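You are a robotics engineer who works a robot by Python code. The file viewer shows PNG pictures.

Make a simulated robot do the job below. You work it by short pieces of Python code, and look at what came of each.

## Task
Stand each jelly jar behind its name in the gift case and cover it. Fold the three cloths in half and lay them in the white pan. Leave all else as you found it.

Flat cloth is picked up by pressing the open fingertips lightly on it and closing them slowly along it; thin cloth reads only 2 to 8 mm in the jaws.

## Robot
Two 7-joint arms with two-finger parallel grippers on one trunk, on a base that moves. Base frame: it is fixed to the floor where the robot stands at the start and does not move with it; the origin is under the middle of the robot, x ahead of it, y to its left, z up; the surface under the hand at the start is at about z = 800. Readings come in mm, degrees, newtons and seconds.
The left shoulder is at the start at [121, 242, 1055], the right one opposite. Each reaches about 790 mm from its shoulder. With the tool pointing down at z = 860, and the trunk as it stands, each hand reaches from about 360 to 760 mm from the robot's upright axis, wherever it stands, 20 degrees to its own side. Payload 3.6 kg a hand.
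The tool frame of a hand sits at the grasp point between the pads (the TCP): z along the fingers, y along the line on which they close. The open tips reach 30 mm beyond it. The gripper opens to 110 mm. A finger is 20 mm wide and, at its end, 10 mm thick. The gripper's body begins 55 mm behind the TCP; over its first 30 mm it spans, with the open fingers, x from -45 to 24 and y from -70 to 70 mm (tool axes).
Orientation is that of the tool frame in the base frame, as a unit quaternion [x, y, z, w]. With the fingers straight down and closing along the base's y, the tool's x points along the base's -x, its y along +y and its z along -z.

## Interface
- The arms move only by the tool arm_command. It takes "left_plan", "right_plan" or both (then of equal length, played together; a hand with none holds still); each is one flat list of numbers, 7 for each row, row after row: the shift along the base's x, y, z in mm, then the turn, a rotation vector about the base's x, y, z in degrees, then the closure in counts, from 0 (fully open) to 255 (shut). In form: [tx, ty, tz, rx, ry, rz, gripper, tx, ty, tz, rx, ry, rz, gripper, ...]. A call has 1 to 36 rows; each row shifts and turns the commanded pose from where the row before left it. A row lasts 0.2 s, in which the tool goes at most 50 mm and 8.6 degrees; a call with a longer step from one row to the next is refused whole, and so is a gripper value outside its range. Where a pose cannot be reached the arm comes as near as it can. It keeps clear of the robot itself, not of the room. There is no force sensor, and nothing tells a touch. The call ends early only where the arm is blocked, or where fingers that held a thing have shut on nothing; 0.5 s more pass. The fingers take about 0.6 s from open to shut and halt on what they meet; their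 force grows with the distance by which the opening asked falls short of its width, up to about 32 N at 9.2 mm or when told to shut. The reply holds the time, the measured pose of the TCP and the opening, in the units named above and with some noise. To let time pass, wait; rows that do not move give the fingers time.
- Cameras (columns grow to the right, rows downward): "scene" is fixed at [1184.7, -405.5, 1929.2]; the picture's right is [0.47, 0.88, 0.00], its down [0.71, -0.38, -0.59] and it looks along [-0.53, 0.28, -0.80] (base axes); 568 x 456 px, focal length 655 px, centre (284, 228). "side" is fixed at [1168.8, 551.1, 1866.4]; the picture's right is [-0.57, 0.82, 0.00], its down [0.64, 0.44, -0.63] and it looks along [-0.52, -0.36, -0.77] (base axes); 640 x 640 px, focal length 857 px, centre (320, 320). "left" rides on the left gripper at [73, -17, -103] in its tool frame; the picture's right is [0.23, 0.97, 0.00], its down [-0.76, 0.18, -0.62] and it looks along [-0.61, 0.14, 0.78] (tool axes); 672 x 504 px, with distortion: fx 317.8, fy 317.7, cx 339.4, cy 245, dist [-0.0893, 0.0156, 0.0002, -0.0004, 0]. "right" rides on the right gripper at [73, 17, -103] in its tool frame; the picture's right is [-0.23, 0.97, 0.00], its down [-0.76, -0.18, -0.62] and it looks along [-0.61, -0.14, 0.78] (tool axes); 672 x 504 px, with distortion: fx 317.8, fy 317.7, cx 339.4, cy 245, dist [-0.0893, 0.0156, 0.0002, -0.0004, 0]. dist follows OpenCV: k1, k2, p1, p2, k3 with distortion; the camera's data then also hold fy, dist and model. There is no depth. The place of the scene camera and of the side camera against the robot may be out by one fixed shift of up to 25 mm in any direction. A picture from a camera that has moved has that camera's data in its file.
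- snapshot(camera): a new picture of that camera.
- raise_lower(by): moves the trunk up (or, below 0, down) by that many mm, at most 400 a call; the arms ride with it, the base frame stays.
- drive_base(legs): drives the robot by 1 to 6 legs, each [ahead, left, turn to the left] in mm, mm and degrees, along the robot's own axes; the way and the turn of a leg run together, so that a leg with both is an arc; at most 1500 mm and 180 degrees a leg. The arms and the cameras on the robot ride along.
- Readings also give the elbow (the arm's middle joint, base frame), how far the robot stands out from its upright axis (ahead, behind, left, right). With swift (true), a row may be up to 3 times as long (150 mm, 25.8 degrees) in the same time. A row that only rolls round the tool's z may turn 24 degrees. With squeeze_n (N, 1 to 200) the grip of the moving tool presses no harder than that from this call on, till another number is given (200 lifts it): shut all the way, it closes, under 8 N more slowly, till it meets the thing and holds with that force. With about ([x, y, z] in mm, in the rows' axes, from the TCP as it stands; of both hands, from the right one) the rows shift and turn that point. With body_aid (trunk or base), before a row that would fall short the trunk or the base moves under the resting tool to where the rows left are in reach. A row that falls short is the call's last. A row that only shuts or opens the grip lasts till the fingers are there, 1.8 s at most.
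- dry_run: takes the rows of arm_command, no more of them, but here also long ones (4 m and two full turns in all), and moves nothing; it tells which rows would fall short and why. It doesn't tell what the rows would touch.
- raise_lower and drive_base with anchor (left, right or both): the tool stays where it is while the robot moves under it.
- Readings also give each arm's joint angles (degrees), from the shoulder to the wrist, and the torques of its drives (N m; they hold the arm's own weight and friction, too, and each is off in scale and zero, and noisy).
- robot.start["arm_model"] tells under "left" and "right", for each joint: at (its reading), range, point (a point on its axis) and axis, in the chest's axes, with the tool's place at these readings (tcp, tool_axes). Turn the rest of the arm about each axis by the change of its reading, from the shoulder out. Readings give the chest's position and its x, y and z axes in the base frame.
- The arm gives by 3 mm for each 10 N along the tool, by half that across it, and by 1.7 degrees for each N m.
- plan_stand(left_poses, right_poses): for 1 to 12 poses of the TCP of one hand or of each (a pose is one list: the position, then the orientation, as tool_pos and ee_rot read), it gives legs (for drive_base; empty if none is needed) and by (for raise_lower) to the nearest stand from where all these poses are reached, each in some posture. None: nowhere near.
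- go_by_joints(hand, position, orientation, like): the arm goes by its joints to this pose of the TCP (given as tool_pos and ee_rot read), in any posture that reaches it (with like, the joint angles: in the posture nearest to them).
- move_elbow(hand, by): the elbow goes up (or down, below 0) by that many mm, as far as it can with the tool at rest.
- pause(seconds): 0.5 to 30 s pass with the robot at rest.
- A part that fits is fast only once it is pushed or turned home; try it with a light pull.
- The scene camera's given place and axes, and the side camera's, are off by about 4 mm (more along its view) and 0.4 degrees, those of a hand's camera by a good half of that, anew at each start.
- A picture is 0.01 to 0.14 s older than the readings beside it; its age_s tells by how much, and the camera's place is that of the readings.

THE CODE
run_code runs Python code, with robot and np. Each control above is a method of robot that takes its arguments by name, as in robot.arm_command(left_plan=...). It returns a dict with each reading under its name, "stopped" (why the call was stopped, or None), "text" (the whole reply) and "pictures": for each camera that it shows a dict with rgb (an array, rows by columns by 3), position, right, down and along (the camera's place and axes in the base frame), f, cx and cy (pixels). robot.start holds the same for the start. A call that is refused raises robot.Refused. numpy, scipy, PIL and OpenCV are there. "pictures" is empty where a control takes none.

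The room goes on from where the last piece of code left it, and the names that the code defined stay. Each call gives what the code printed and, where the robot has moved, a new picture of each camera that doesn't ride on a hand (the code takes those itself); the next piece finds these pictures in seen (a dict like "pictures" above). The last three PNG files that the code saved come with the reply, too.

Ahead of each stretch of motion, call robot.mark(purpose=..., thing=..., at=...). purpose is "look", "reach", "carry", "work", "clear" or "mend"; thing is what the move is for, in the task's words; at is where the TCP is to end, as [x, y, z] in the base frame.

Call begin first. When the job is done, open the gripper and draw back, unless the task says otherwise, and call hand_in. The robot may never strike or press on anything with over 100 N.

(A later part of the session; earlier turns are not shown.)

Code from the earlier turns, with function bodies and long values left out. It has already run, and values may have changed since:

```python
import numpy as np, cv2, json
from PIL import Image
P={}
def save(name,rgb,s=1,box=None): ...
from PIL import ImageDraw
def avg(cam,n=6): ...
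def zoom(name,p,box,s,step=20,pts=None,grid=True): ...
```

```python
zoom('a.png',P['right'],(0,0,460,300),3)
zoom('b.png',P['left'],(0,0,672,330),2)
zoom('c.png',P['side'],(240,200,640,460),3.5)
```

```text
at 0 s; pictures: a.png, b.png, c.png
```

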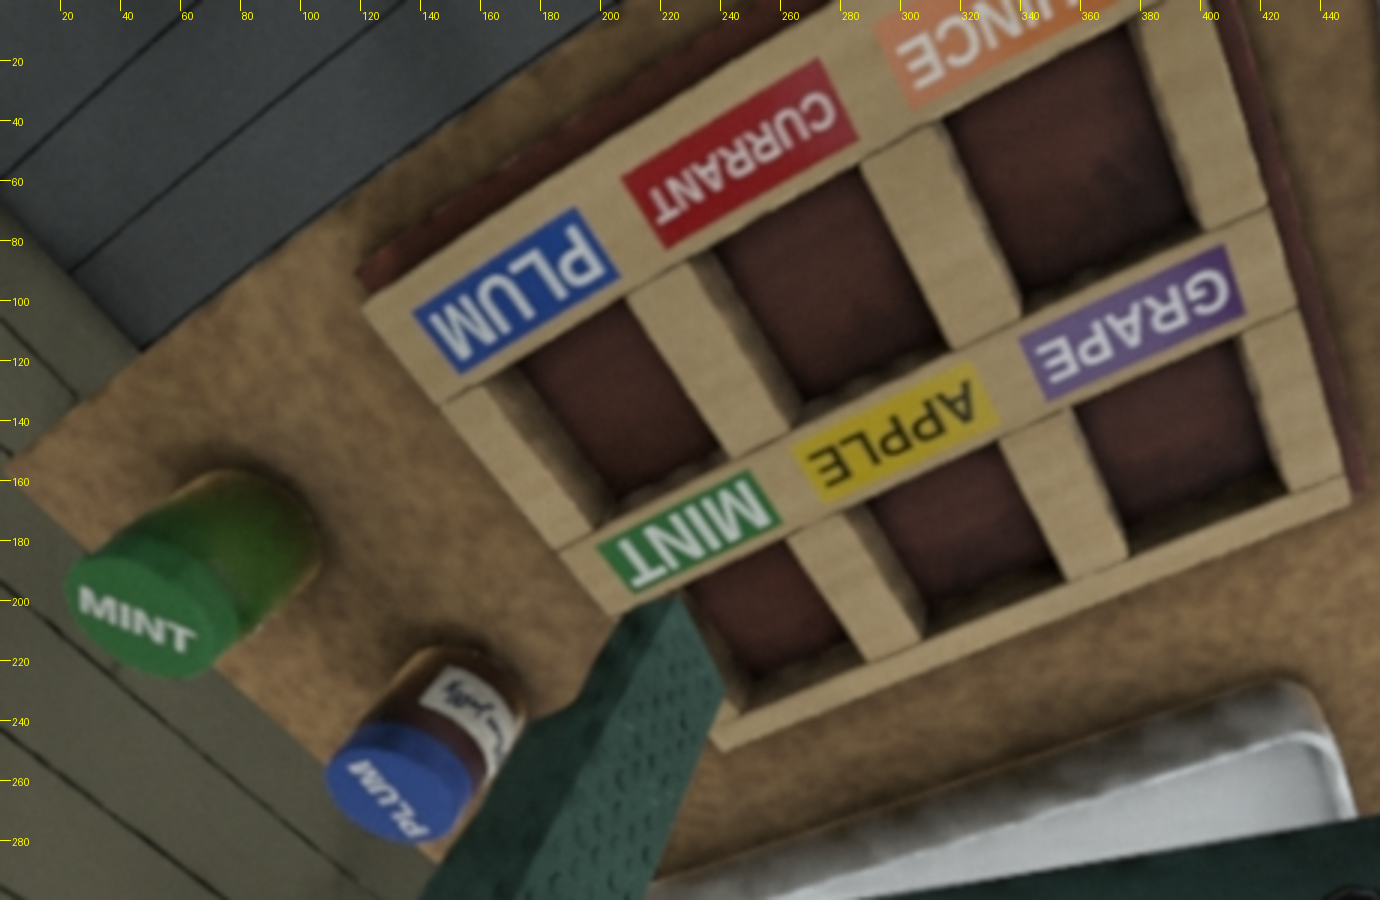

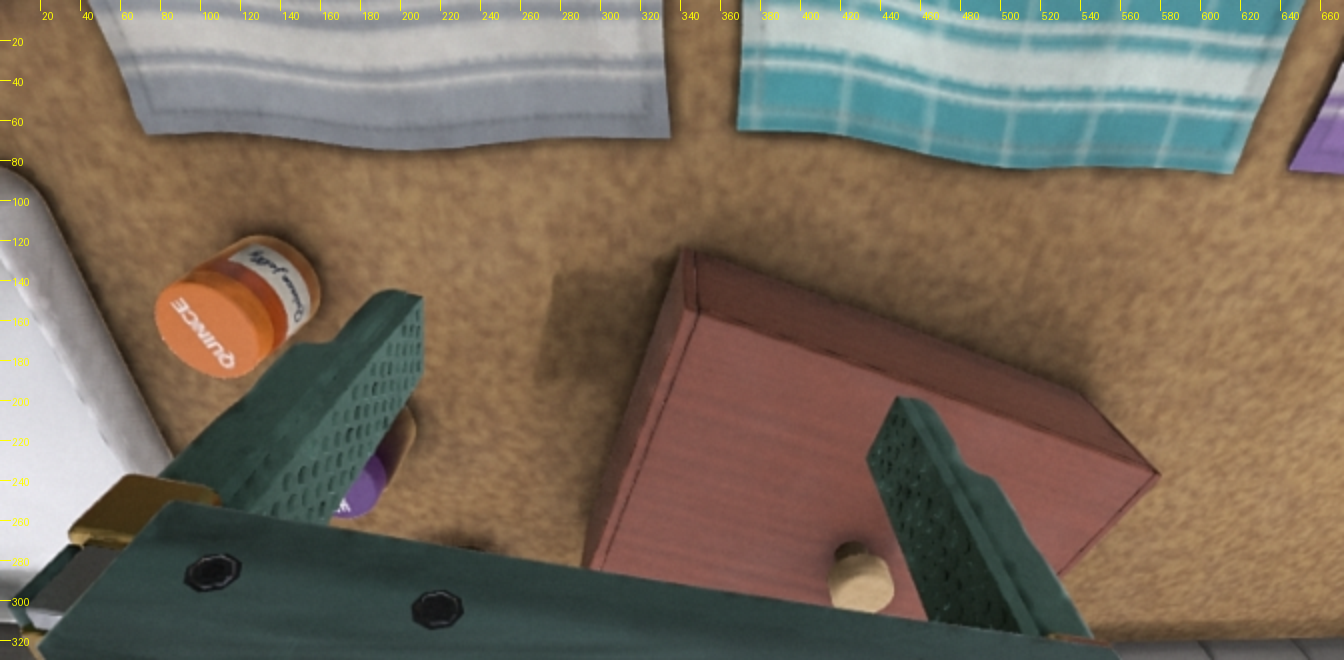

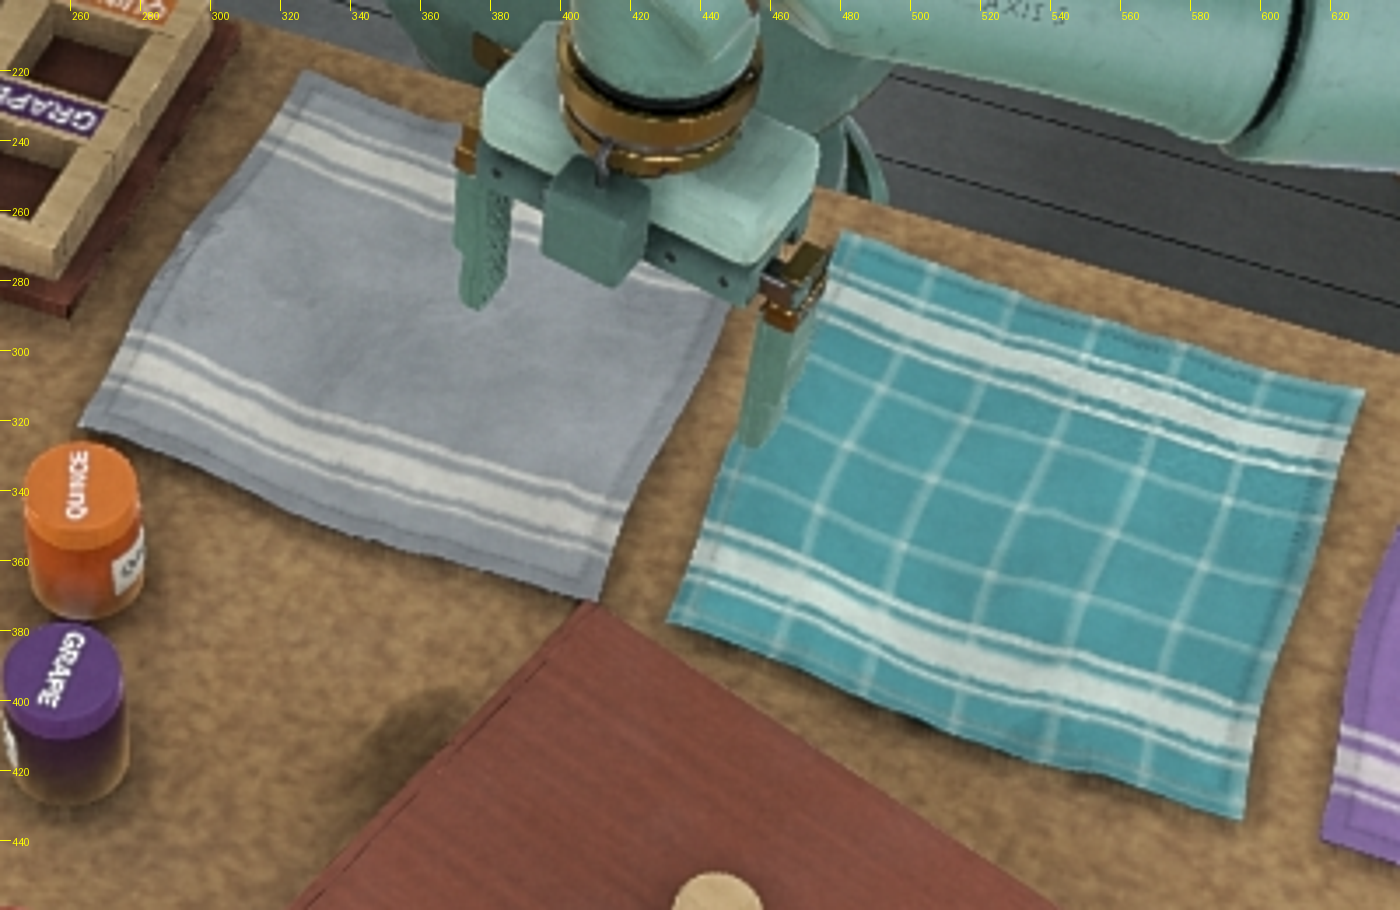

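```python
from scipy.optimize import least_squares
from scipy.spatial.transform import Rotation as Rot
def Z(box,s): return lambda x,y:(box[0]+x/s,box[1]+y/s)
sdA=Z((50,120),5); scA=Z((40,160),5); rt=Z((0,0),3); lf=Z((0,0),2)
scC=Z((220,0),4); sdC=Z((240,200),3.5); sdB=Z((140,310),3); scB=Z((300,130),5)
obs={}
def O(n,**k): obs[n]=k
O('c_nR',side=sdA(639,219),scene=scA(385,346),right=rt(360,308))
O('c_nL',side=sdA(1251,399),scene=scA(862,62))
O('c_fR',side=sdA(376,546),scene=scA(633,640),right=rt(722,752))
O('c_fL',side=sdA(1031,753),scene=scA(1119,316),right=rt(1350,502))
lab={'pl':[((654,242),(419,340),(412,313)),((808,286),(550,267),(576,206)),((791,319),(572,295),(621,276)),((634,274),(440,371),(460,375))],
'cu':[((845,297),(578,250),(621,177)),((1005,343),(702,175),(819,57)),((988,377),(725,203),(859,140)),((825,330),(600,279),(666,249))],
'mi':[((541,390),(529,471),(596,546)),((699,437),(663,392),(750,469)),((679,473),(686,422),(781,526)),((519,424),(552,505),(634,594))],
'gr':[((935,509),(844,277),(1018,338)),((1106,559),(968,204),(1226,243)),((1086,597),(991,232),(1246,316)),((917,546),(866,306),(1048,402))]}
for k,v in lab.items():
    for i,(a,b,c) in enumerate(v): O(f'c_{k}{i}',side=sdA(*a),scene=scA(*b),right=rt(*c))
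O('t_g_nR',scene=scC(46,682),side=sdC(303,70))
O('t_g_fL',scene=scC(668,738),side=sdC(598,601),left=lf(670,138))
O('t_g_fR',scene=scC(327,969),side=sdC(79,426),left=lf(146,134))
O('t_t_nR',scene=scC(416,461),side=sdC(843,231))
O('t_t_nL',scene=scC(708,290),side=sdC(1365,391))
O('t_t_fL',scene=scC(1001,511),side=sdC(1242,821),left=lf(1234,173))
O('t_t_fR',scene=scC(706,710),side=sdC(667,621),left=lf(737,129))
O('t_p_fR',scene=scC(1031,482),side=sdC(1321,839),left=lf(1289,168))
O('k_nR',side=sdB(806,184),scene=scB(565,224),left=lf(684,306))
O('k_nL',side=sdB(1294,505),scene=scB(1087,55),left=lf(1160,474))
O('k_fR',side=sdB(526,471),scene=scB(812,588))
O('b_nR',scene=scB(535,343),left=lf(683,247))
O('b_fR',side=sdB(526,556),scene=scB(775,699))
O('b_fL',side=sdB(1005,924),scene=scB(1307,500))
O('knob',side=sdB(914,453),scene=scB(981,253),left=lf(862,588))
O('j_quince',side=sdB(369,87),scene=scB(207,538),left=lf(207,331))
O('j_grape',side=sdB(353,246),scene=scB(423,637))
O('j_apple',side=sdB(96,402),scene=scB(524,952))
O('j_currant',side=sdB(303,496),scene=scB(735,803))
O('j_mint',side=sdA(278,125),scene=scA(140,522),right=rt(137,618))
O('j_plum',side=sdA(181,298),scene=scA(308,657),right=rt(388,796))
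def camR(p):
    M=np.array([p['right'],p['down'],p['along']],float)
    u,s,vt=np.linalg.svd(M); return u@vt
def proj(p,X):
    X=np.atleast_2d(np.asarray(X,float)); c=(X-p['position'])@camR(p).T
    x=c[:,0]/c[:,2]; y=c[:,1]/c[:,2]
    if 'dist' in p:
        k1,k2,p1,p2,k3=p['dist']; r2=x*x+y*y; g=1+k1*r2+k2*r2*r2+k3*r2**3
        x,y=x*g+2*p1*x*y+p2*(r2+2*x*x), y*g+p1*(r2+2*y*y)+2*p2*x*y
    return np.stack([p['cx']+p['f']*x,p['cy']+p.get('fy',p['f'])*y],1)
def ray(p,uv):
    x=(uv[0]-p['cx'])/p['f']; y=(uv[1]-p['cy'])/p.get('fy',p['f'])
    if 'dist' in p:
        k1,k2,p1,p2,k3=p['dist']; x0,y0=x,y
        for _ in range(30):
            r2=x*x+y*y; g=1+k1*r2+k2*r2*r2+k3*r2**3
            x,y=(x0-2*p1*x*y-p2*(r2+2*x*x))/g,(y0-p1*(r2+2*y*y)-2*p2*x*y)/g
    d=np.array([x,y,1.])@camR(p); return d/np.linalg.norm(d)
def onz(p,uv,z):
    d=ray(p,uv); return p['position']+d*(z-p['position'][2])/d[2]
def tri(pairs):
    A=np.zeros((3,3)); b=np.zeros(3)
    for p,uv in pairs:
        d=ray(p,uv); M=np.eye(3)-np.outer(d,d); A+=M; b+=M@p['position']
    return np.linalg.solve(A,b)
def adj(p,dt,dr):
    q=dict(p); R=Rot.from_rotvec(np.radians(dr)).as_matrix()
    q['position']=p['position']+dt
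    for k in ['right','down','along']: q[k]=R@p[k]
    return q
cams=['scene','side','left','right']; names=list(obs)
X0=np.array([tri([(P[c],uv) for c,uv in obs[n].items()]) for n in names])
def unpack(v):
    sh=v[:3]; cs={}
    for i,c in enumerate(cams):
        dt=v[3+6*i:6+6*i]+(sh if i<2 else 0); cs[c]=adj(P[c],dt,v[6+6*i:9+6*i])
    return cs,v[27:].reshape(-1,3)
def res(v):
    cs,X=unpack(v); r=[v[:3]/15]
    for i,c in enumerate(cams):
        r.append(v[3+6*i:6+6*i]/(6 if i<2 else 3)); r.append(v[6+6*i:9+6*i]/(0.35 if i<2 else 0.35))
    for n,x in zip(names,X):
        for c,uv in obs[n].items(): r.append((proj(cs[c],x)[0]-uv)/(0.4 if c in('scene','side') else 0.7))
    for pre in ['c_','t_','k_','j_','b_']:
        z=np.array([x[2] for n,x in zip(names,X) if n.startswith(pre)]); r.append((z-z.mean())/0.5)
    return np.concatenate(r)
s=least_squares(res,np.r_[np.zeros(27),X0.ravel()],loss='soft_l1')
CS,X=unpack(s.x); np.set_printoptions(precision=1,suppress=True,linewidth=150)
print(s.cost,s.x[:3]); 
for i,c in enumerate(cams): print(c,s.x[3+6*i:6+6*i],np.round(s.x[6+6*i:9+6*i],2).tolist())
PT=dict(zip(names,X))
for n in names: print(n,PT[n],{c:np.round(proj(CS[c],PT[n])[0]-uv,1).tolist() for c,uv in obs[n].items()})
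```

```text
62.251289997753176 [ -4.3 -19.1  -9.9]
scene [ 0.3  0.9 -3.3] [0.02, -0.12, -0.07]
side [-0.9 -3.1  1.6] [0.3, 0.04, -0.16]
left [0.7 3.6 1.4] [0.74, -0.25, -0.04]
right [-0.5 -2.3 -1. ] [0.04, 0.21, 0.6]
c_nR [ 321.9 -352.8  837.7] {'side': [0.0, -0.1], 'scene': [-0.3, -0.0], 'right': [0.5, -0.0]}
c_nL [ 273.5 -117.   837.8] {'side': [0.1, -0.1], 'scene': [-0.0, 0.2]}
c_fR [ 499.9 -316.   837.9] {'side': [0.2, 0.3], 'scene': [-0.4, 0.0], 'right': [0.1, 0.1]}
c_fL [449.2 -80.2 837.6] {'side': [-0.2, -0.2], 'scene': [0.1, 0.0], 'right': [0.3, -0.1]}
c_pl0 [ 327.4 -339.3  837.7] {'side': [0.8, -0.2], 'scene': [0.1, 0.6], 'right': [-0.3, 0.3]}
c_pl1 [ 314.8 -279.   837.7] {'side': [0.7, -0.0], 'scene': [-0.6, -0.0], 'right': [0.1, 0.5]}
c_pl2 [ 333.7 -274.8  837.8] {'side': [-0.8, 0.1], 'scene': [0.2, -0.0], 'right': [-0.0, -0.6]}
c_pl3 [ 346.4 -334.8  837.9] {'side': [-0.2, 0.1], 'scene': [1.2, 0.2], 'right': [-0.5, -0.6]}
c_cu0 [ 311.7 -264.5  837.6] {'side': [0.8, 0.0], 'scene': [-0.2, -0.2], 'right': [-0.2, 0.9]}
c_cu1 [ 298.7 -204.2  837.6] {'side': [0.4, -0.2], 'scene': [-0.6, 0.0], 'right': [0.3, 0.3]}
c_cu2 [ 318.2 -200.2  837.8] {'side': [-1.2, 0.1], 'scene': [0.1, 0.0], 'right': [0.1, -0.6]}
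c_cu3 [ 330.7 -260.4  837.7] {'side': [-0.2, 0.2], 'scene': [0.6, -0.4], 'right': [-0.7, -0.0]}
c_mi0 [ 409.1 -322.1  837.6] {'side': [0.4, -0.3], 'scene': [0.4, 0.5], 'right': [-0.5, 0.4]}
c_mi1 [ 396.7 -261.5  837.7] {'side': [0.4, -0.0], 'scene': [-0.4, 0.1], 'right': [0.2, 0.4]}
c_mi2 [ 415.4 -258.1  837.8] {'side': [-1.2, -0.3], 'scene': [0.1, 0.1], 'right': [0.6, -1.5]}
c_mi3 [ 428.  -317.6  837.7] {'side': [-0.5, 0.0], 'scene': [1.4, -0.2], 'right': [-0.5, -0.3]}
c_gr0 [ 377.5 -172.4  837.6] {'side': [1.1, -0.1], 'scene': [-0.1, 0.1], 'right': [-0.1, 0.6]}
c_gr1 [ 364.9 -111.5  837.6] {'side': [0.3, 0.1], 'scene': [-1.0, -0.2], 'right': [0.1, 0.6]}
c_gr2 [ 384.5 -107.8  837.8] {'side': [-1.0, 0.2], 'scene': [0.0, -0.1], 'right': [0.2, -0.6]}
c_gr3 [ 396.6 -167.9  837.8] {'side': [-0.2, 0.1], 'scene': [1.2, -0.1], 'right': [-0.4, -0.4]}
t_g_nR [263.1 -68.4 807.7] {'scene': [-0.1, 0.2], 'side': [0.1, 0.0]}
t_g_fL [461.3 219.1 807.8] {'scene': [0.4, -0.0], 'side': [-0.1, 0.5], 'left': [-0.2, -2.2]}
t_g_fR [509.4 -23.7 807.5] {'scene': [0.0, 0.0], 'side': [-0.1, -0.3], 'left': [0.3, 0.1]}
t_t_nR [207.  204.3 807.6] {'scene': [-0.0, 0.1], 'side': [0.0, 0.0]}
t_t_nL [159.8 446.7 807.6] {'scene': [-0.0, 0.1], 'side': [0.0, -0.0]}
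t_t_fL [405.8 491.4 807.6] {'scene': [0.5, -0.2], 'side': [0.1, -0.1], 'left': [-1.1, -0.2]}
t_t_fR [452.7 248.5 807.5] {'scene': [-0.2, -0.3], 'side': [0.0, 0.1], 'left': [-0.0, 0.3]}
t_p_fR [395.3 520.8 807.3] {'scene': [0.1, 0.3], 'side': [-0.1, -0.3], 'left': [0.8, 0.4]}
k_nR [511.6 237.5 881.9] {'side': [-0.3, 0.0], 'scene': [-0.4, -0.2], 'left': [0.7, 0.2]}
k_nL [538.4 495.  882.1] {'side': [-0.2, 0.1], 'scene': [0.2, -0.1], 'left': [0.1, -0.7]}
k_fR [710.1 216.2 881.9] {'side': [-0.0, -0.1], 'scene': [0.2, 0.1]}
b_nR [511.9 237.2 805. ] {'scene': [-0.0, -0.6], 'left': [-0.2, 0.4]}
b_fR [711.  216.8 805.3] {'side': [-0.1, 0.3], 'scene': [-0.3, -0.3]}
b_fL [736.5 474.4 805.4] {'side': [0.1, 0.1], 'scene': [-0.2, 0.2]}
knob [624.1 355.7 911.6] {'side': [0.9, -0.0], 'scene': [-0.6, 0.9], 'left': [-0.3, 0.8]}
j_quince [573.3  28.8 868.4] {'side': [0.0, 0.0], 'scene': [0.2, 0.1], 'left': [-0.1, -0.2]}
j_grape [652.1  78.4 868.2] {'side': [-0.1, -0.2], 'scene': [0.2, -0.0]}
j_apple [783.7  35.2 868.3] {'side': [-0.0, -0.0], 'scene': [0.1, -0.0]}
j_currant [768.8 139.6 868.3] {'side': [0.0, -0.0], 'scene': [0.0, 0.0]}
j_mint [ 381.9 -465.   868.3] {'side': [-0.0, -0.0], 'scene': [-0.1, -0.1], 'right': [0.2, -0.0]}
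j_plum [ 469.  -427.9  868.4] {'side': [-0.1, 0.3], 'scene': [-0.3, -0.3], 'right': [0.2, -0.1]}
at 0 s; pictures: none, as the robot has not moved
```

```python
def tipsof(pos,q,op):
    R=Rot.from_quat(q).as_matrix(); out=[]
    for sy in (-1,1):
        for x in (-10,10):
            for y in (op/2,op/2+10):
                out.append(np.array(pos)+R@np.array([x,sy*y,30]))
    return np.array(out)
S=robot.start
TL=tipsof(S['left_tool_pos'],S['left_ee_rot'],110); TR=tipsof(S['right_tool_pos'],S['right_ee_rot'],110)
zoom('t1.png',P['side'],(360,240,480,340),6,pts=proj(CS['side'],TL))
zoom('t2.png',P['side'],(175,90,295,190),6,pts=proj(CS['side'],TR))
zoom('t3.png',P['scene'],(350,70,470,170),6,pts=proj(CS['scene'],TL))
zoom('t4.png',P['scene'],(140,100,260,200),6,pts=proj(CS['scene'],TR))
def mosaic(name,files,cols=2):
    ims=[Image.open(f) for f in files]; w=max(i.width for i in ims); h=max(i.height for i in ims)
    M=Image.new('RGB',(w*cols,h*((len(ims)+cols-1)//cols)))
    for i,im in enumerate(ims): M.paste(im,((i%cols)*w,(i//cols)*h))
    import os
    for f in files: os.remove(f)
    M.save(name)
mosaic('a.png',['t1.png','t2.png','t3.png','t4.png'])
def ortho(p,z,xr,yr,s=1.0):
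    # picture up = +x, picture left = +y
    xs=np.arange(xr[1],xr[0],-1/s)-0.5/s; ys=np.arange(yr[1],yr[0],-1/s)-0.5/s
    XX,YY=np.meshgrid(xs,ys,indexing='ij'); G=np.stack([XX.ravel(),YY.ravel(),np.full(XX.size,z)],1)
    uv=proj(p,G)-0.5
    c=(G-p['position'])@camR(p).T; bad=(c[:,2]<=0)|(np.hypot(c[:,0],c[:,1])>1.6*c[:,2]); uv[bad]=-100
    uv=uv.reshape(XX.shape+(2,)).astype(np.float32)
    return cv2.remap(p['rgb'],uv[...,0],uv[...,1],cv2.INTER_CUBIC)
def osave(name,p,z,xr,yr,s=1.0,step=50,pts=None,polys=None,lines=False):
    im=Image.fromarray(ortho(p,z,xr,yr,s)); d=ImageDraw.Draw(im)
    f=lambda q:((yr[1]-q[1])*s,(xr[1]-q[0])*s)
    for x in range(int(np.ceil(xr[0]/step)*step),int(xr[1]),step):
        Y=(xr[1]-x)*s; d.line([(0,Y),(8,Y)],fill=(255,255,0)); d.text((10,Y-5),str(x),fill=(255,255,0))
        for y in range(int(np.ceil(yr[0]/step)*step),int(yr[1]),step):
            Xp=(yr[1]-y)*s; d.ellipse([Xp-1,Y-1,Xp+1,Y+1],fill=(255,255,0))
    for y in range(int(np.ceil(yr[0]/step)*step),int(yr[1]),step):
        Xp=(yr[1]-y)*s; d.line([(Xp,0),(Xp,8)],fill=(255,255,0)); d.text((Xp+2,8),str(y),fill=(255,255,0))
    for q in (pts if pts is not None else []):
        a,b=f(q); d.line([(a-5,b),(a+5,b)],fill=(0,255,255)); d.line([(a,b-5),(a,b+5)],fill=(0,255,255))
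    for pl in (polys or []):
        d.line([f(q) for q in list(pl)+[pl[0]]],fill=(255,0,255))
    im.save(name)
osave('b.png',CS['scene'],806,(50,1000),(-650,950),0.9)
osave('c.png',CS['side'],806,(50,1000),(-650,950),0.9)
```

```text
at 0 s; pictures: a.png, b.png, c.png
```

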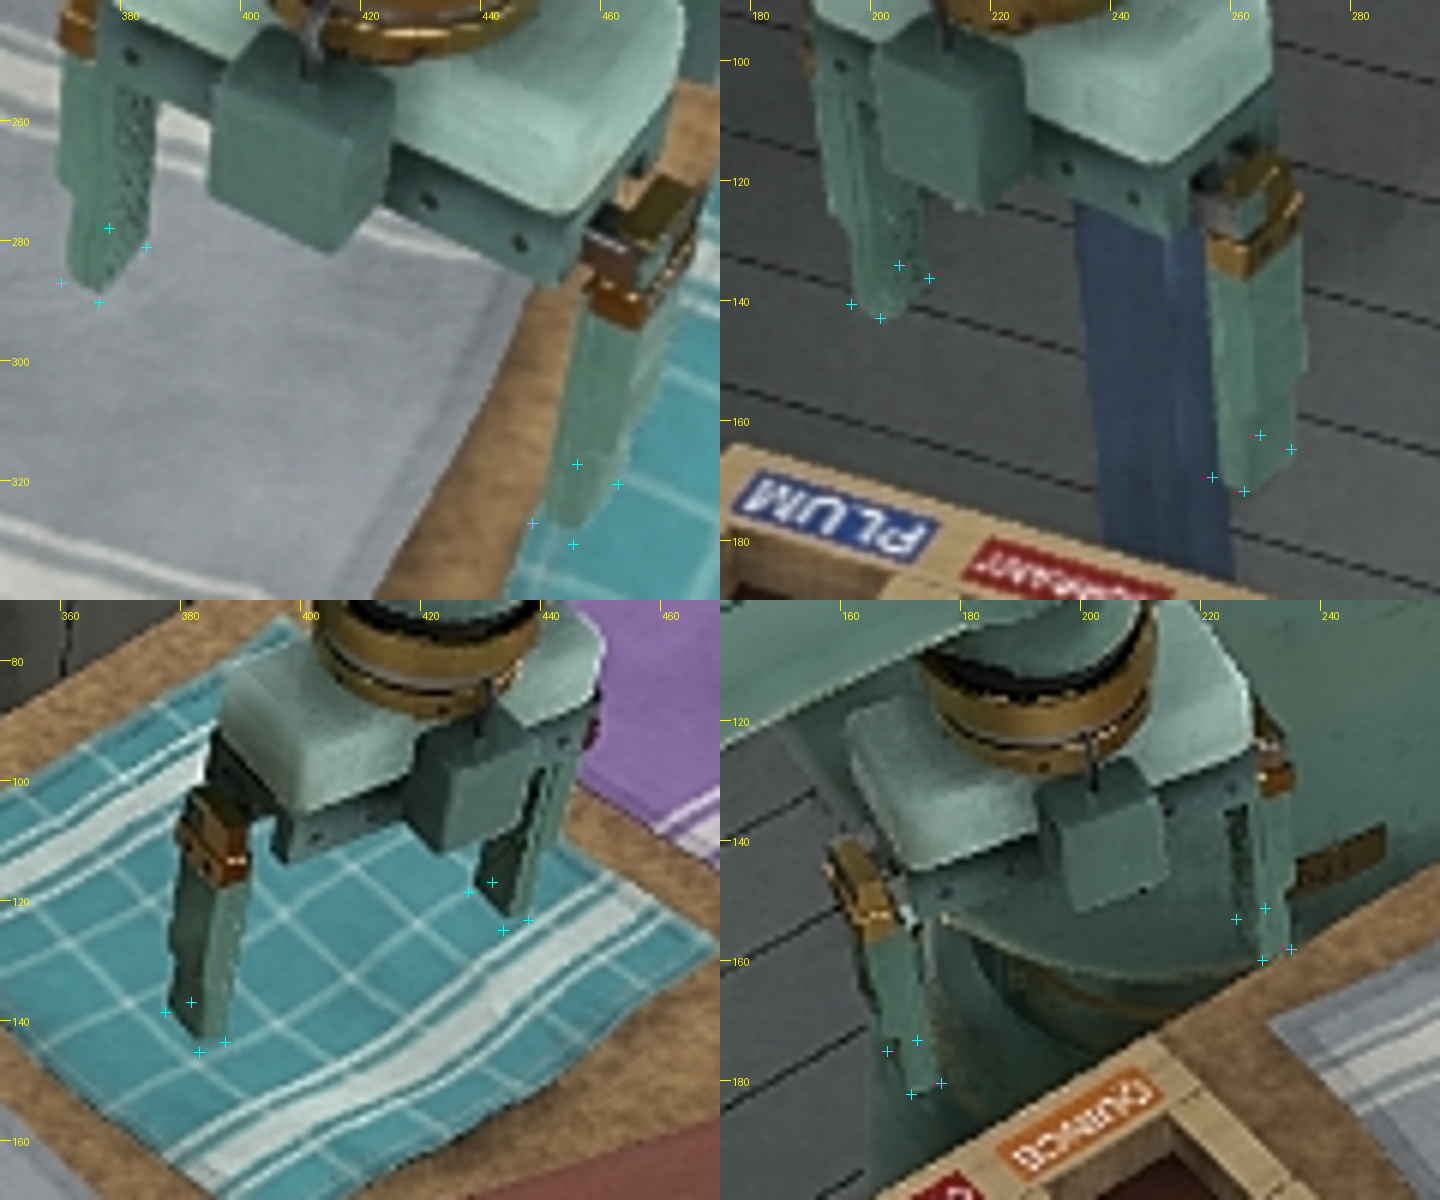

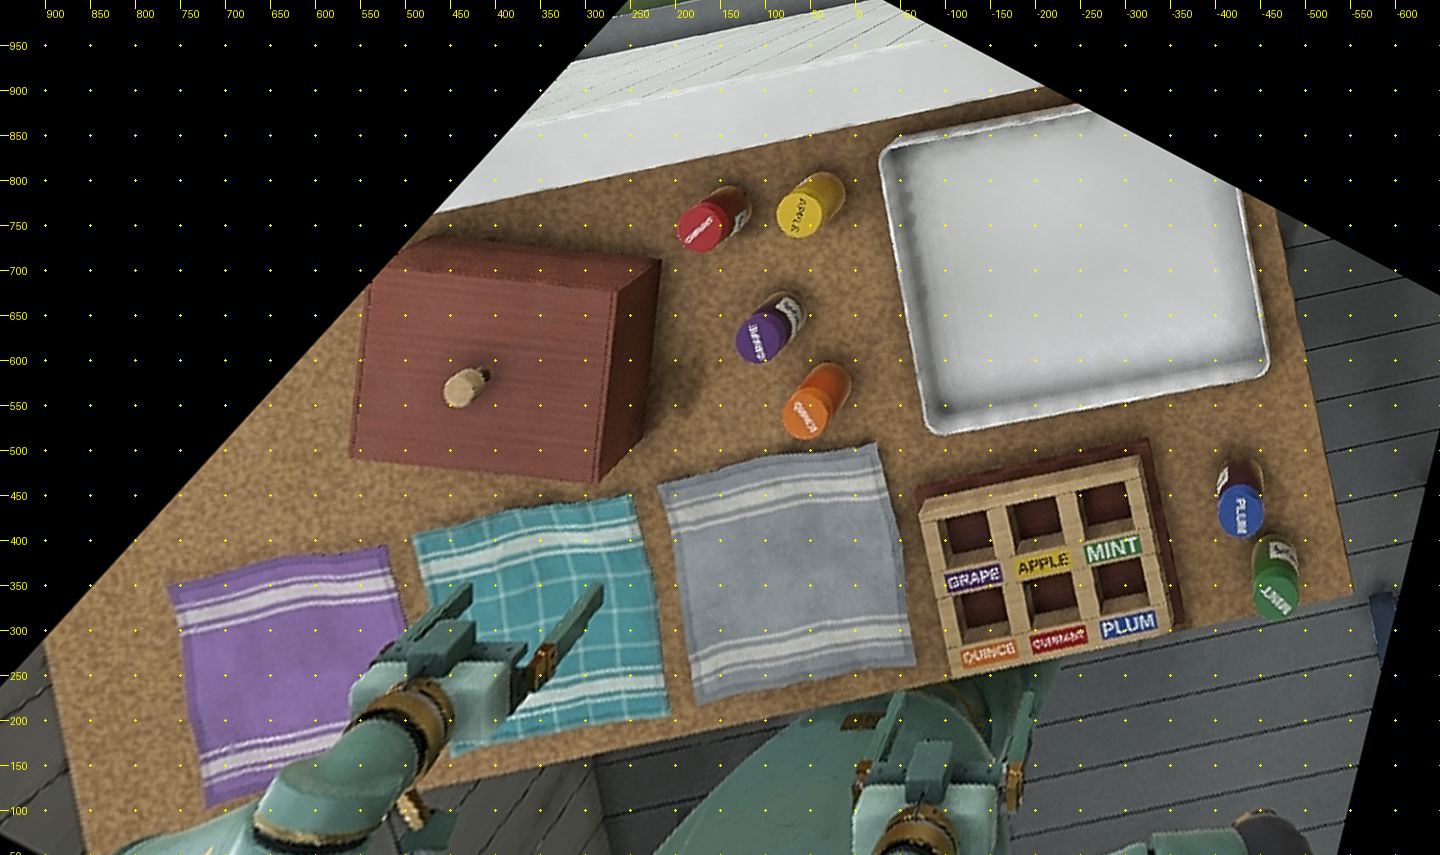

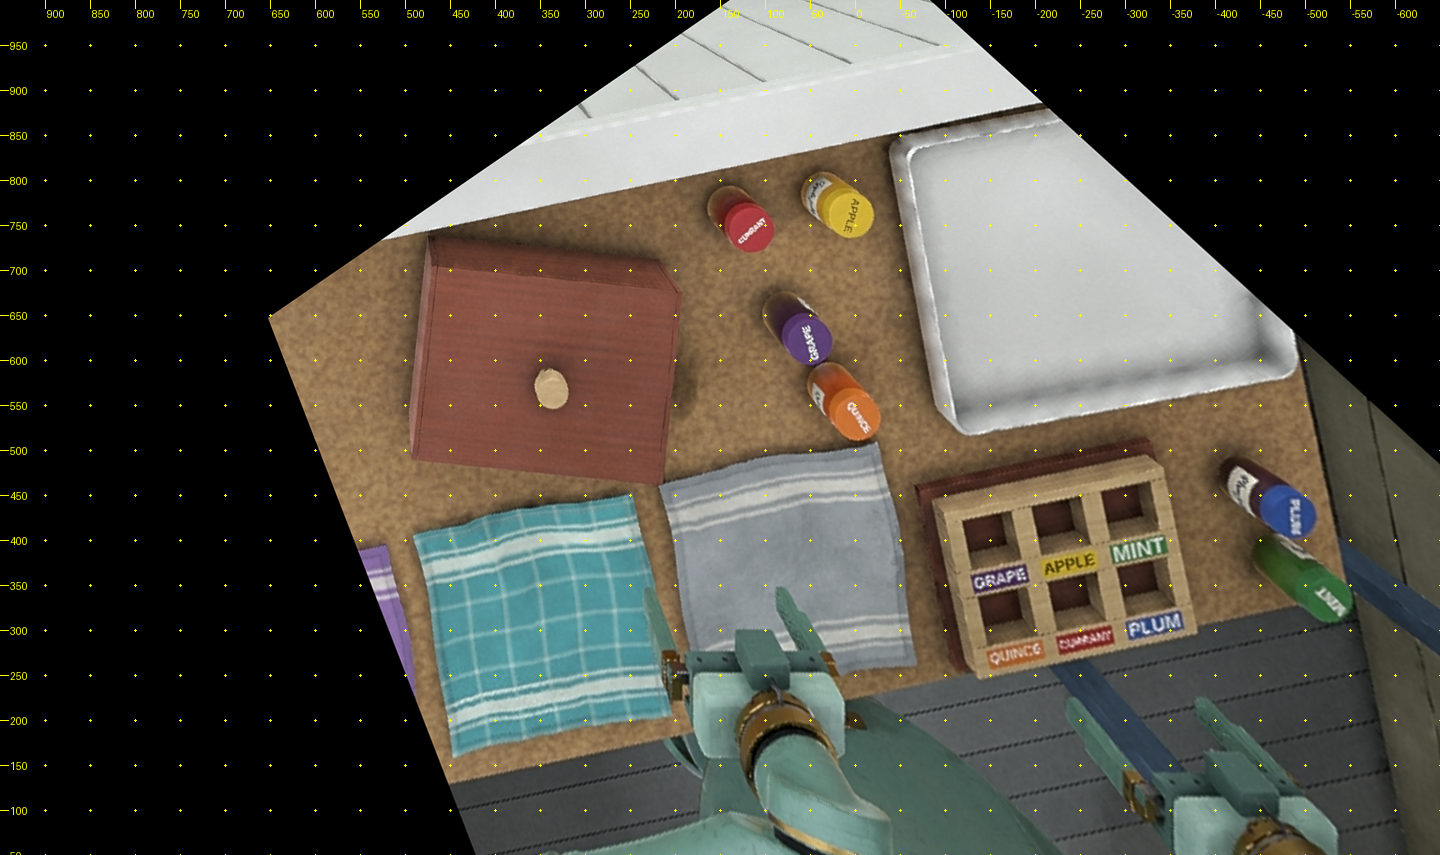

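```python
osave('t1.png',CS['right'],837.7,(255,525),(-375,-55),2.2,step=20)
osave('t2.png',CS['side'],837.7,(255,525),(-375,-55),2.2,step=20)
osave('t3.png',CS['scene'],837.7,(255,525),(-375,-55),2.2,step=20)
osave('t4.png',CS['side'],868.3,(530,820),(-30,200),2.05,step=20)
mosaic('a.png',['t1.png','t2.png','t3.png','t4.png'])
zoom('b.png',P['scene'],(100,240,400,456),4)
zoom('c.png',P['side'],(0,220,260,560),4)
```

```text
at 0 s; pictures: a.png, b.png, c.png
```

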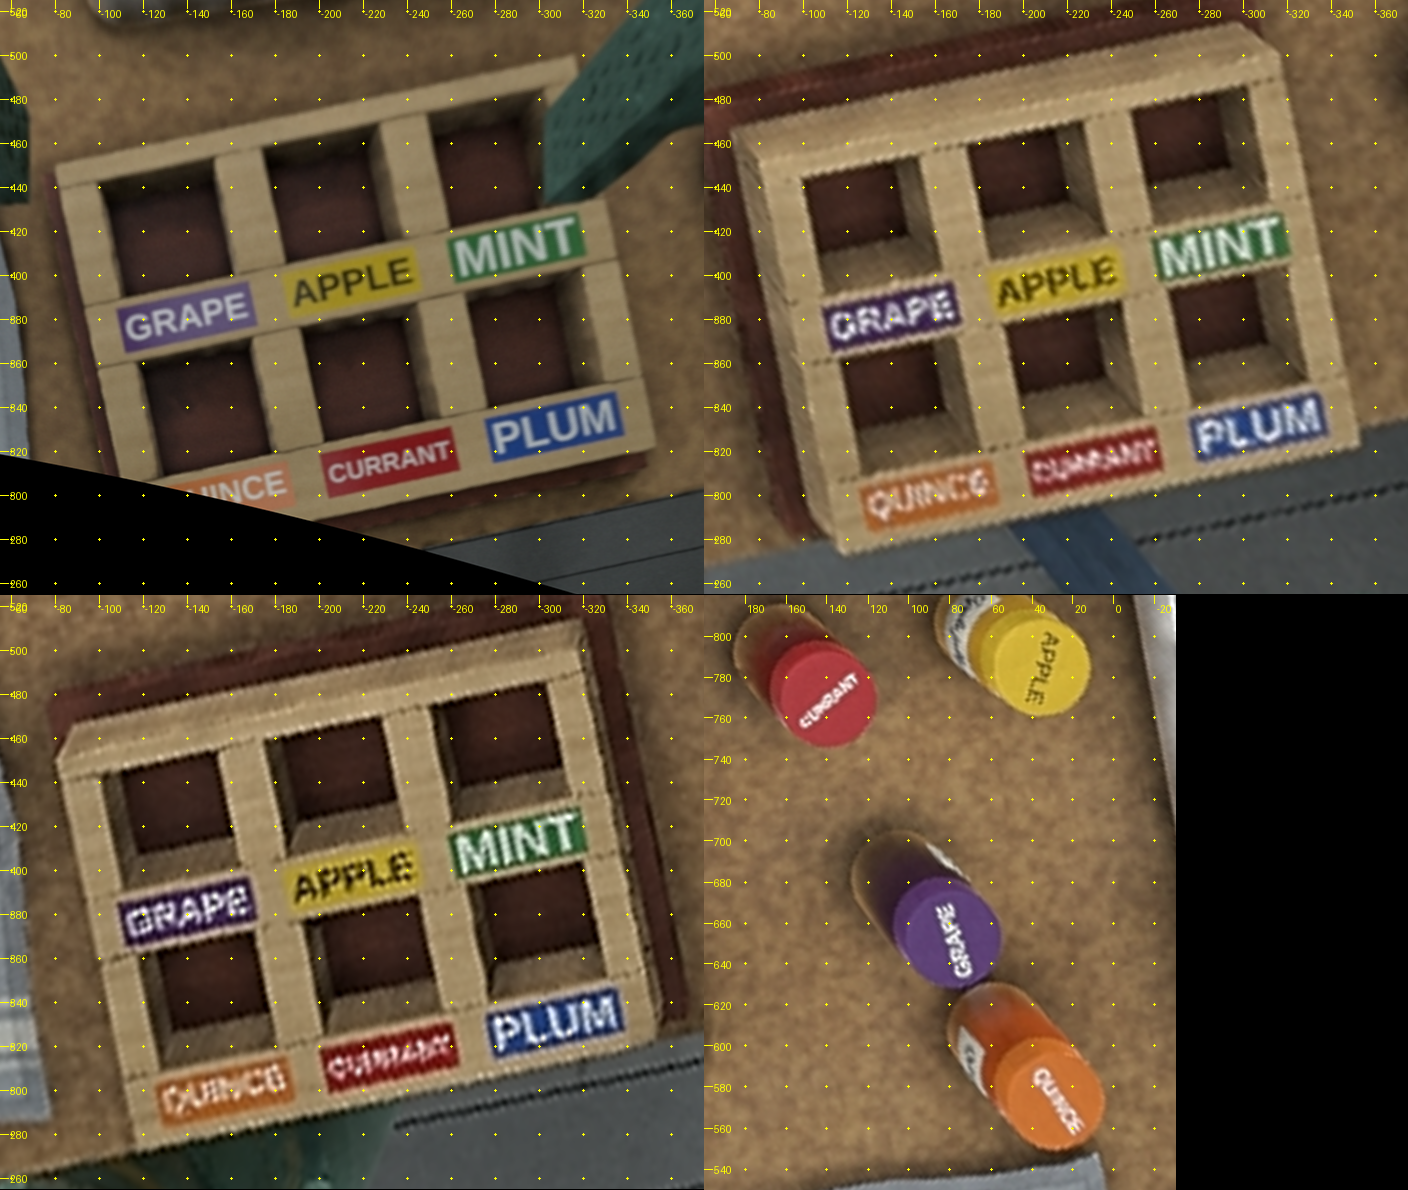

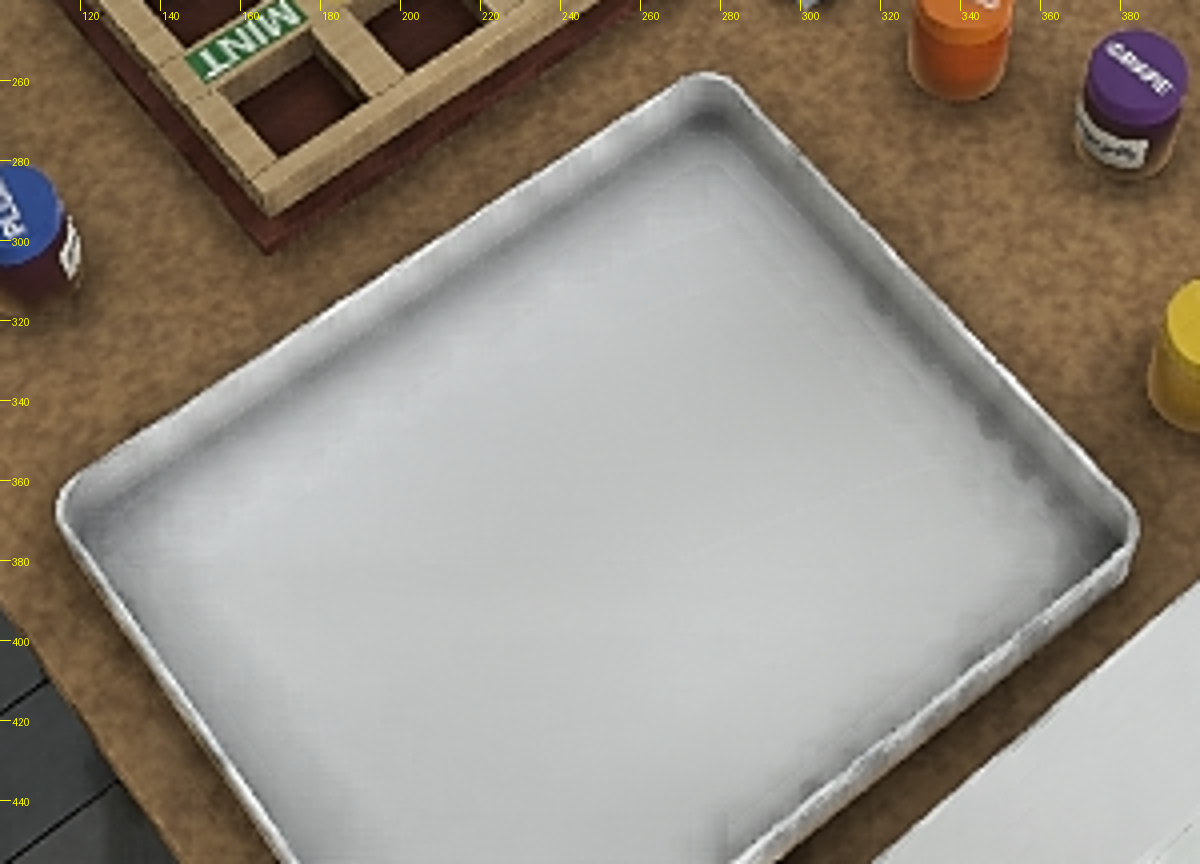

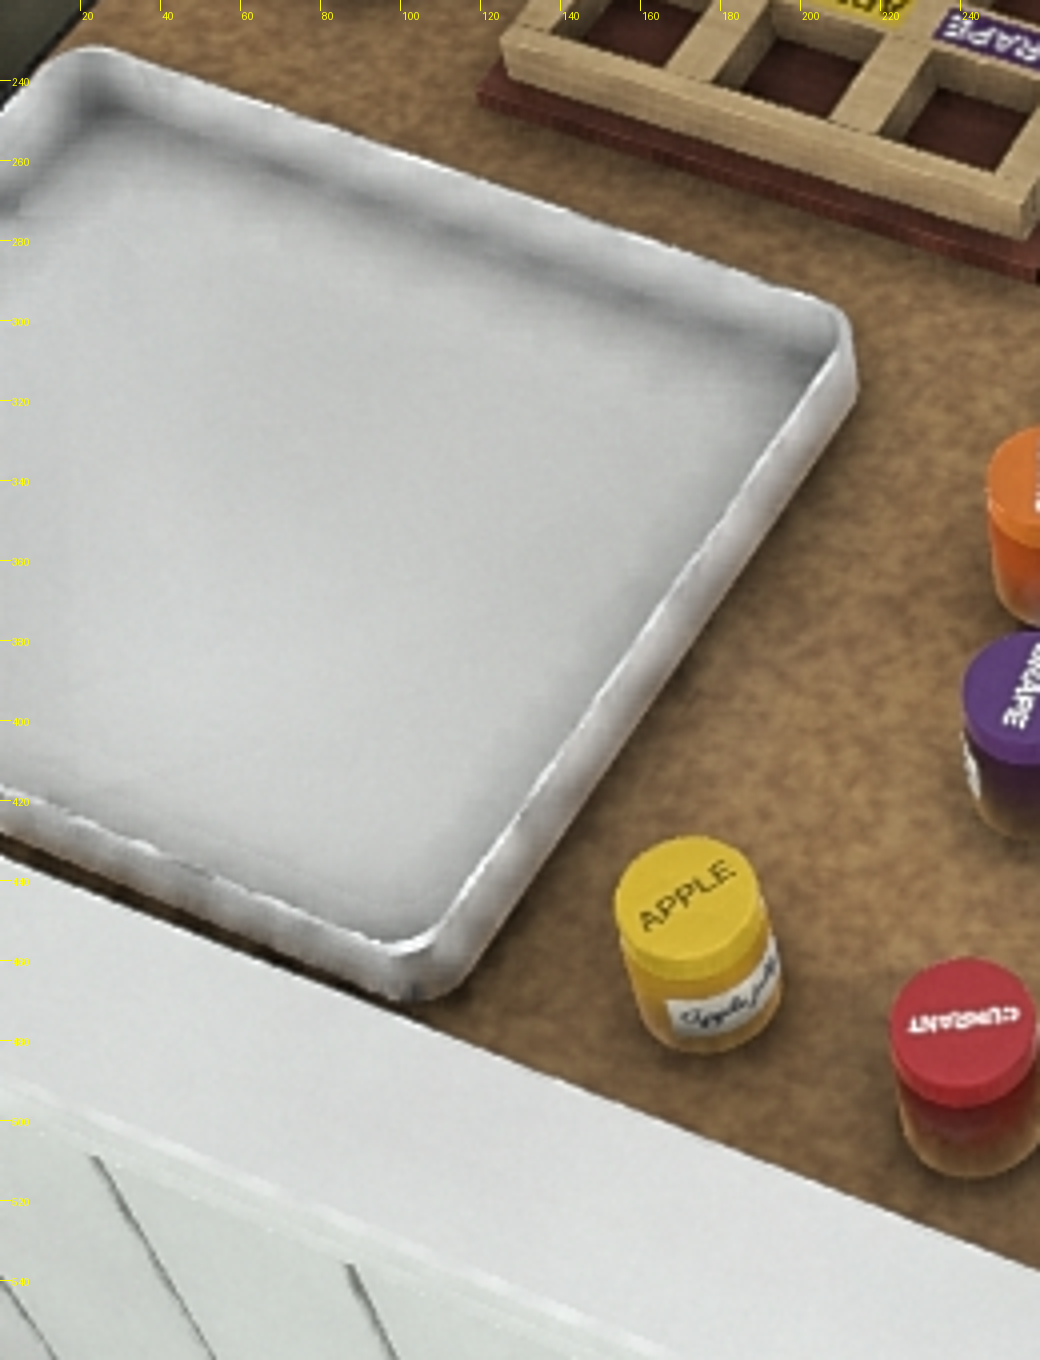

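```python
TH=np.radians(11.8); U=np.array([-np.sin(TH),np.cos(TH),0]); V=np.array([np.cos(TH),np.sin(TH),0])
uvz=lambda X:np.array([X@U,X@V,X[2]])
W=lambda u,v,z:u*U+v*V+np.array([0,0,z])
sp=Z((100,240),4); sq=Z((0,220),4)
for n,a,b in [('pan nL',sp(715,75),sq(843,310)),('pan fL',sp(1135,535),sq(410,950)),('pan nR',sp(58,505),sq(80,48))]:
    x=tri([(CS['scene'],a),(CS['side'],b)]); print(n,x,uvz(x))
x=tri([(CS['scene'],(243.2,143.2)),(CS['side'],(380,215))]); print('badge',x,uvz(x))
x=tri([(CS['scene'],(226,4)),(CS['side'],(412.5,26))]); print('chest button',x,uvz(x))
print('post foot',onz(CS['scene'],(10,287),0),uvz(onz(CS['scene'],(10,287),0)))
for uv in [(27,283),(493,5),(224,166),(140,455)]: print('table',uvz(onz(CS['scene'],uv,805)))
for uv in [(245,70),(250,180),(40,0),(80,160),(490,255),(180,48),(118,120)]: print('side floor',uv,uvz(onz(CS['side'],uv,0)))
def qdown(yaw,tilt=0,roll=0):
    return (Rot.from_euler('z',yaw,degrees=True)*Rot.from_euler('y',-tilt,degrees=True)*Rot.from_euler('x',roll,degrees=True)*Rot.from_quat([0,1,0,0])).as_quat()
def pose(p,yaw=0,tilt=0,roll=0): return [float(a) for a in list(p)+list(qdown(yaw,tilt,roll))]
wells={'grape':(422.2,-132),'apple':(437.6,-205.8),'mint':(453.1,-280),'quince':(340.5,-149.1),'currant':(355.9,-223),'plum':(371.1,-296.6)}
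for k,w in wells.items(): print(k,uvz(np.array([*w,0])))
for j in ['apple','currant','grape','quince','mint','plum']:
    p=PT['j_'+j].copy(); p[2]=875
    for h in ['left','right']:
        try:
            r=robot.plan_stand(**{h+'_poses':[pose(p,11.8),pose([*wells[j],885],11.8)]})
            print(j,h,r['text'])
        except Exception as e: print(j,h,e)
zoom('a.png',P['side'],(280,0,600,290),4)
zoom('b.png',P['scene'],(100,0,360,220),5)
```

```text
pan nL [544.4 -96.7 847.6] [-206.   513.1  847.6]
pan fL [842.  -43.7 837.3] [-215.   815.2  837.3]
pan nR [ 605.2 -457.2  836.6] [-571.3  498.9  836.6]
badge [189.6  -3.9 797. ] [-42.6 184.8 797. ]
chest button [ 143.9   -0.7 1146.3] [ -30.1  140.7 1146.3]
post foot [-282.3 -700.7    0. ] [-628.2 -419.7    0. ]
table [-609.9  218.8  805. ]
table [821.3 217.2 805. ]
table [-123.8  219.5  805. ]
table [-619.8  649.8  805. ]
side floor (245, 70) [-1002.3 -1135.8     0. ]
side floor (250, 180) [-726.3 -601.8    0. ]
side floor (40, 0) [-1964.  -1242.1     0. ]
side floor (80, 160) [-1283.4  -472.3     0. ]
side floor (490, 255) [  76.5 -580.3    0. ]
side floor (180, 48) [-1288.4 -1166.4     0. ]
side floor (118, 120) [-1277.8  -702.2     0. ]
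grape [-215.5  386.3    0. ]
apple [-290.9  386.3    0. ]
mint [-366.7  386.3    0. ]
quince [-215.6  302.8    0. ]
currant [-291.1  302.8    0. ]
plum [-366.2  302.6    0. ]
apple left legs: [[150.0, -150.0, 0.0], [0.0, 0.0, -15.0]]
by: 100.0
apple right legs: [[75.0, 75.0, 0.0], [0.0, 0.0, 60.0]]
by: 100.0
currant left legs: [[75.0, 0.0, 0.0], [0.0, 0.0, -30.0]]
by: 100.0
currant right legs: [[75.0, 75.0, 0.0], [0.0, 0.0, 60.0]]
by: 100.0
grape left legs: [[0.0, 0.0, -15.0]]
by: 0.0
grape right legs: [[75.0, 225.0, 0.0], [0.0, 0.0, 15.0]]
by: 100.0
quince left legs: [[75.0, 0.0, 0.0]]
by: 100.0
quince right legs: [[-75.0, 150.0, 0.0], [0.0, 0.0, 15.0]]
by: 0.0
mint left legs: [[75.0, -300.0, 0.0]]
by: 100.0
mint right legs: []
by: 0.0
plum left legs: [[0.0, -375.0, 0.0]]
by: 0.0
plum right legs: []
by: 0.0
at 0 s; pictures: scene, side, a.png, b.png
```

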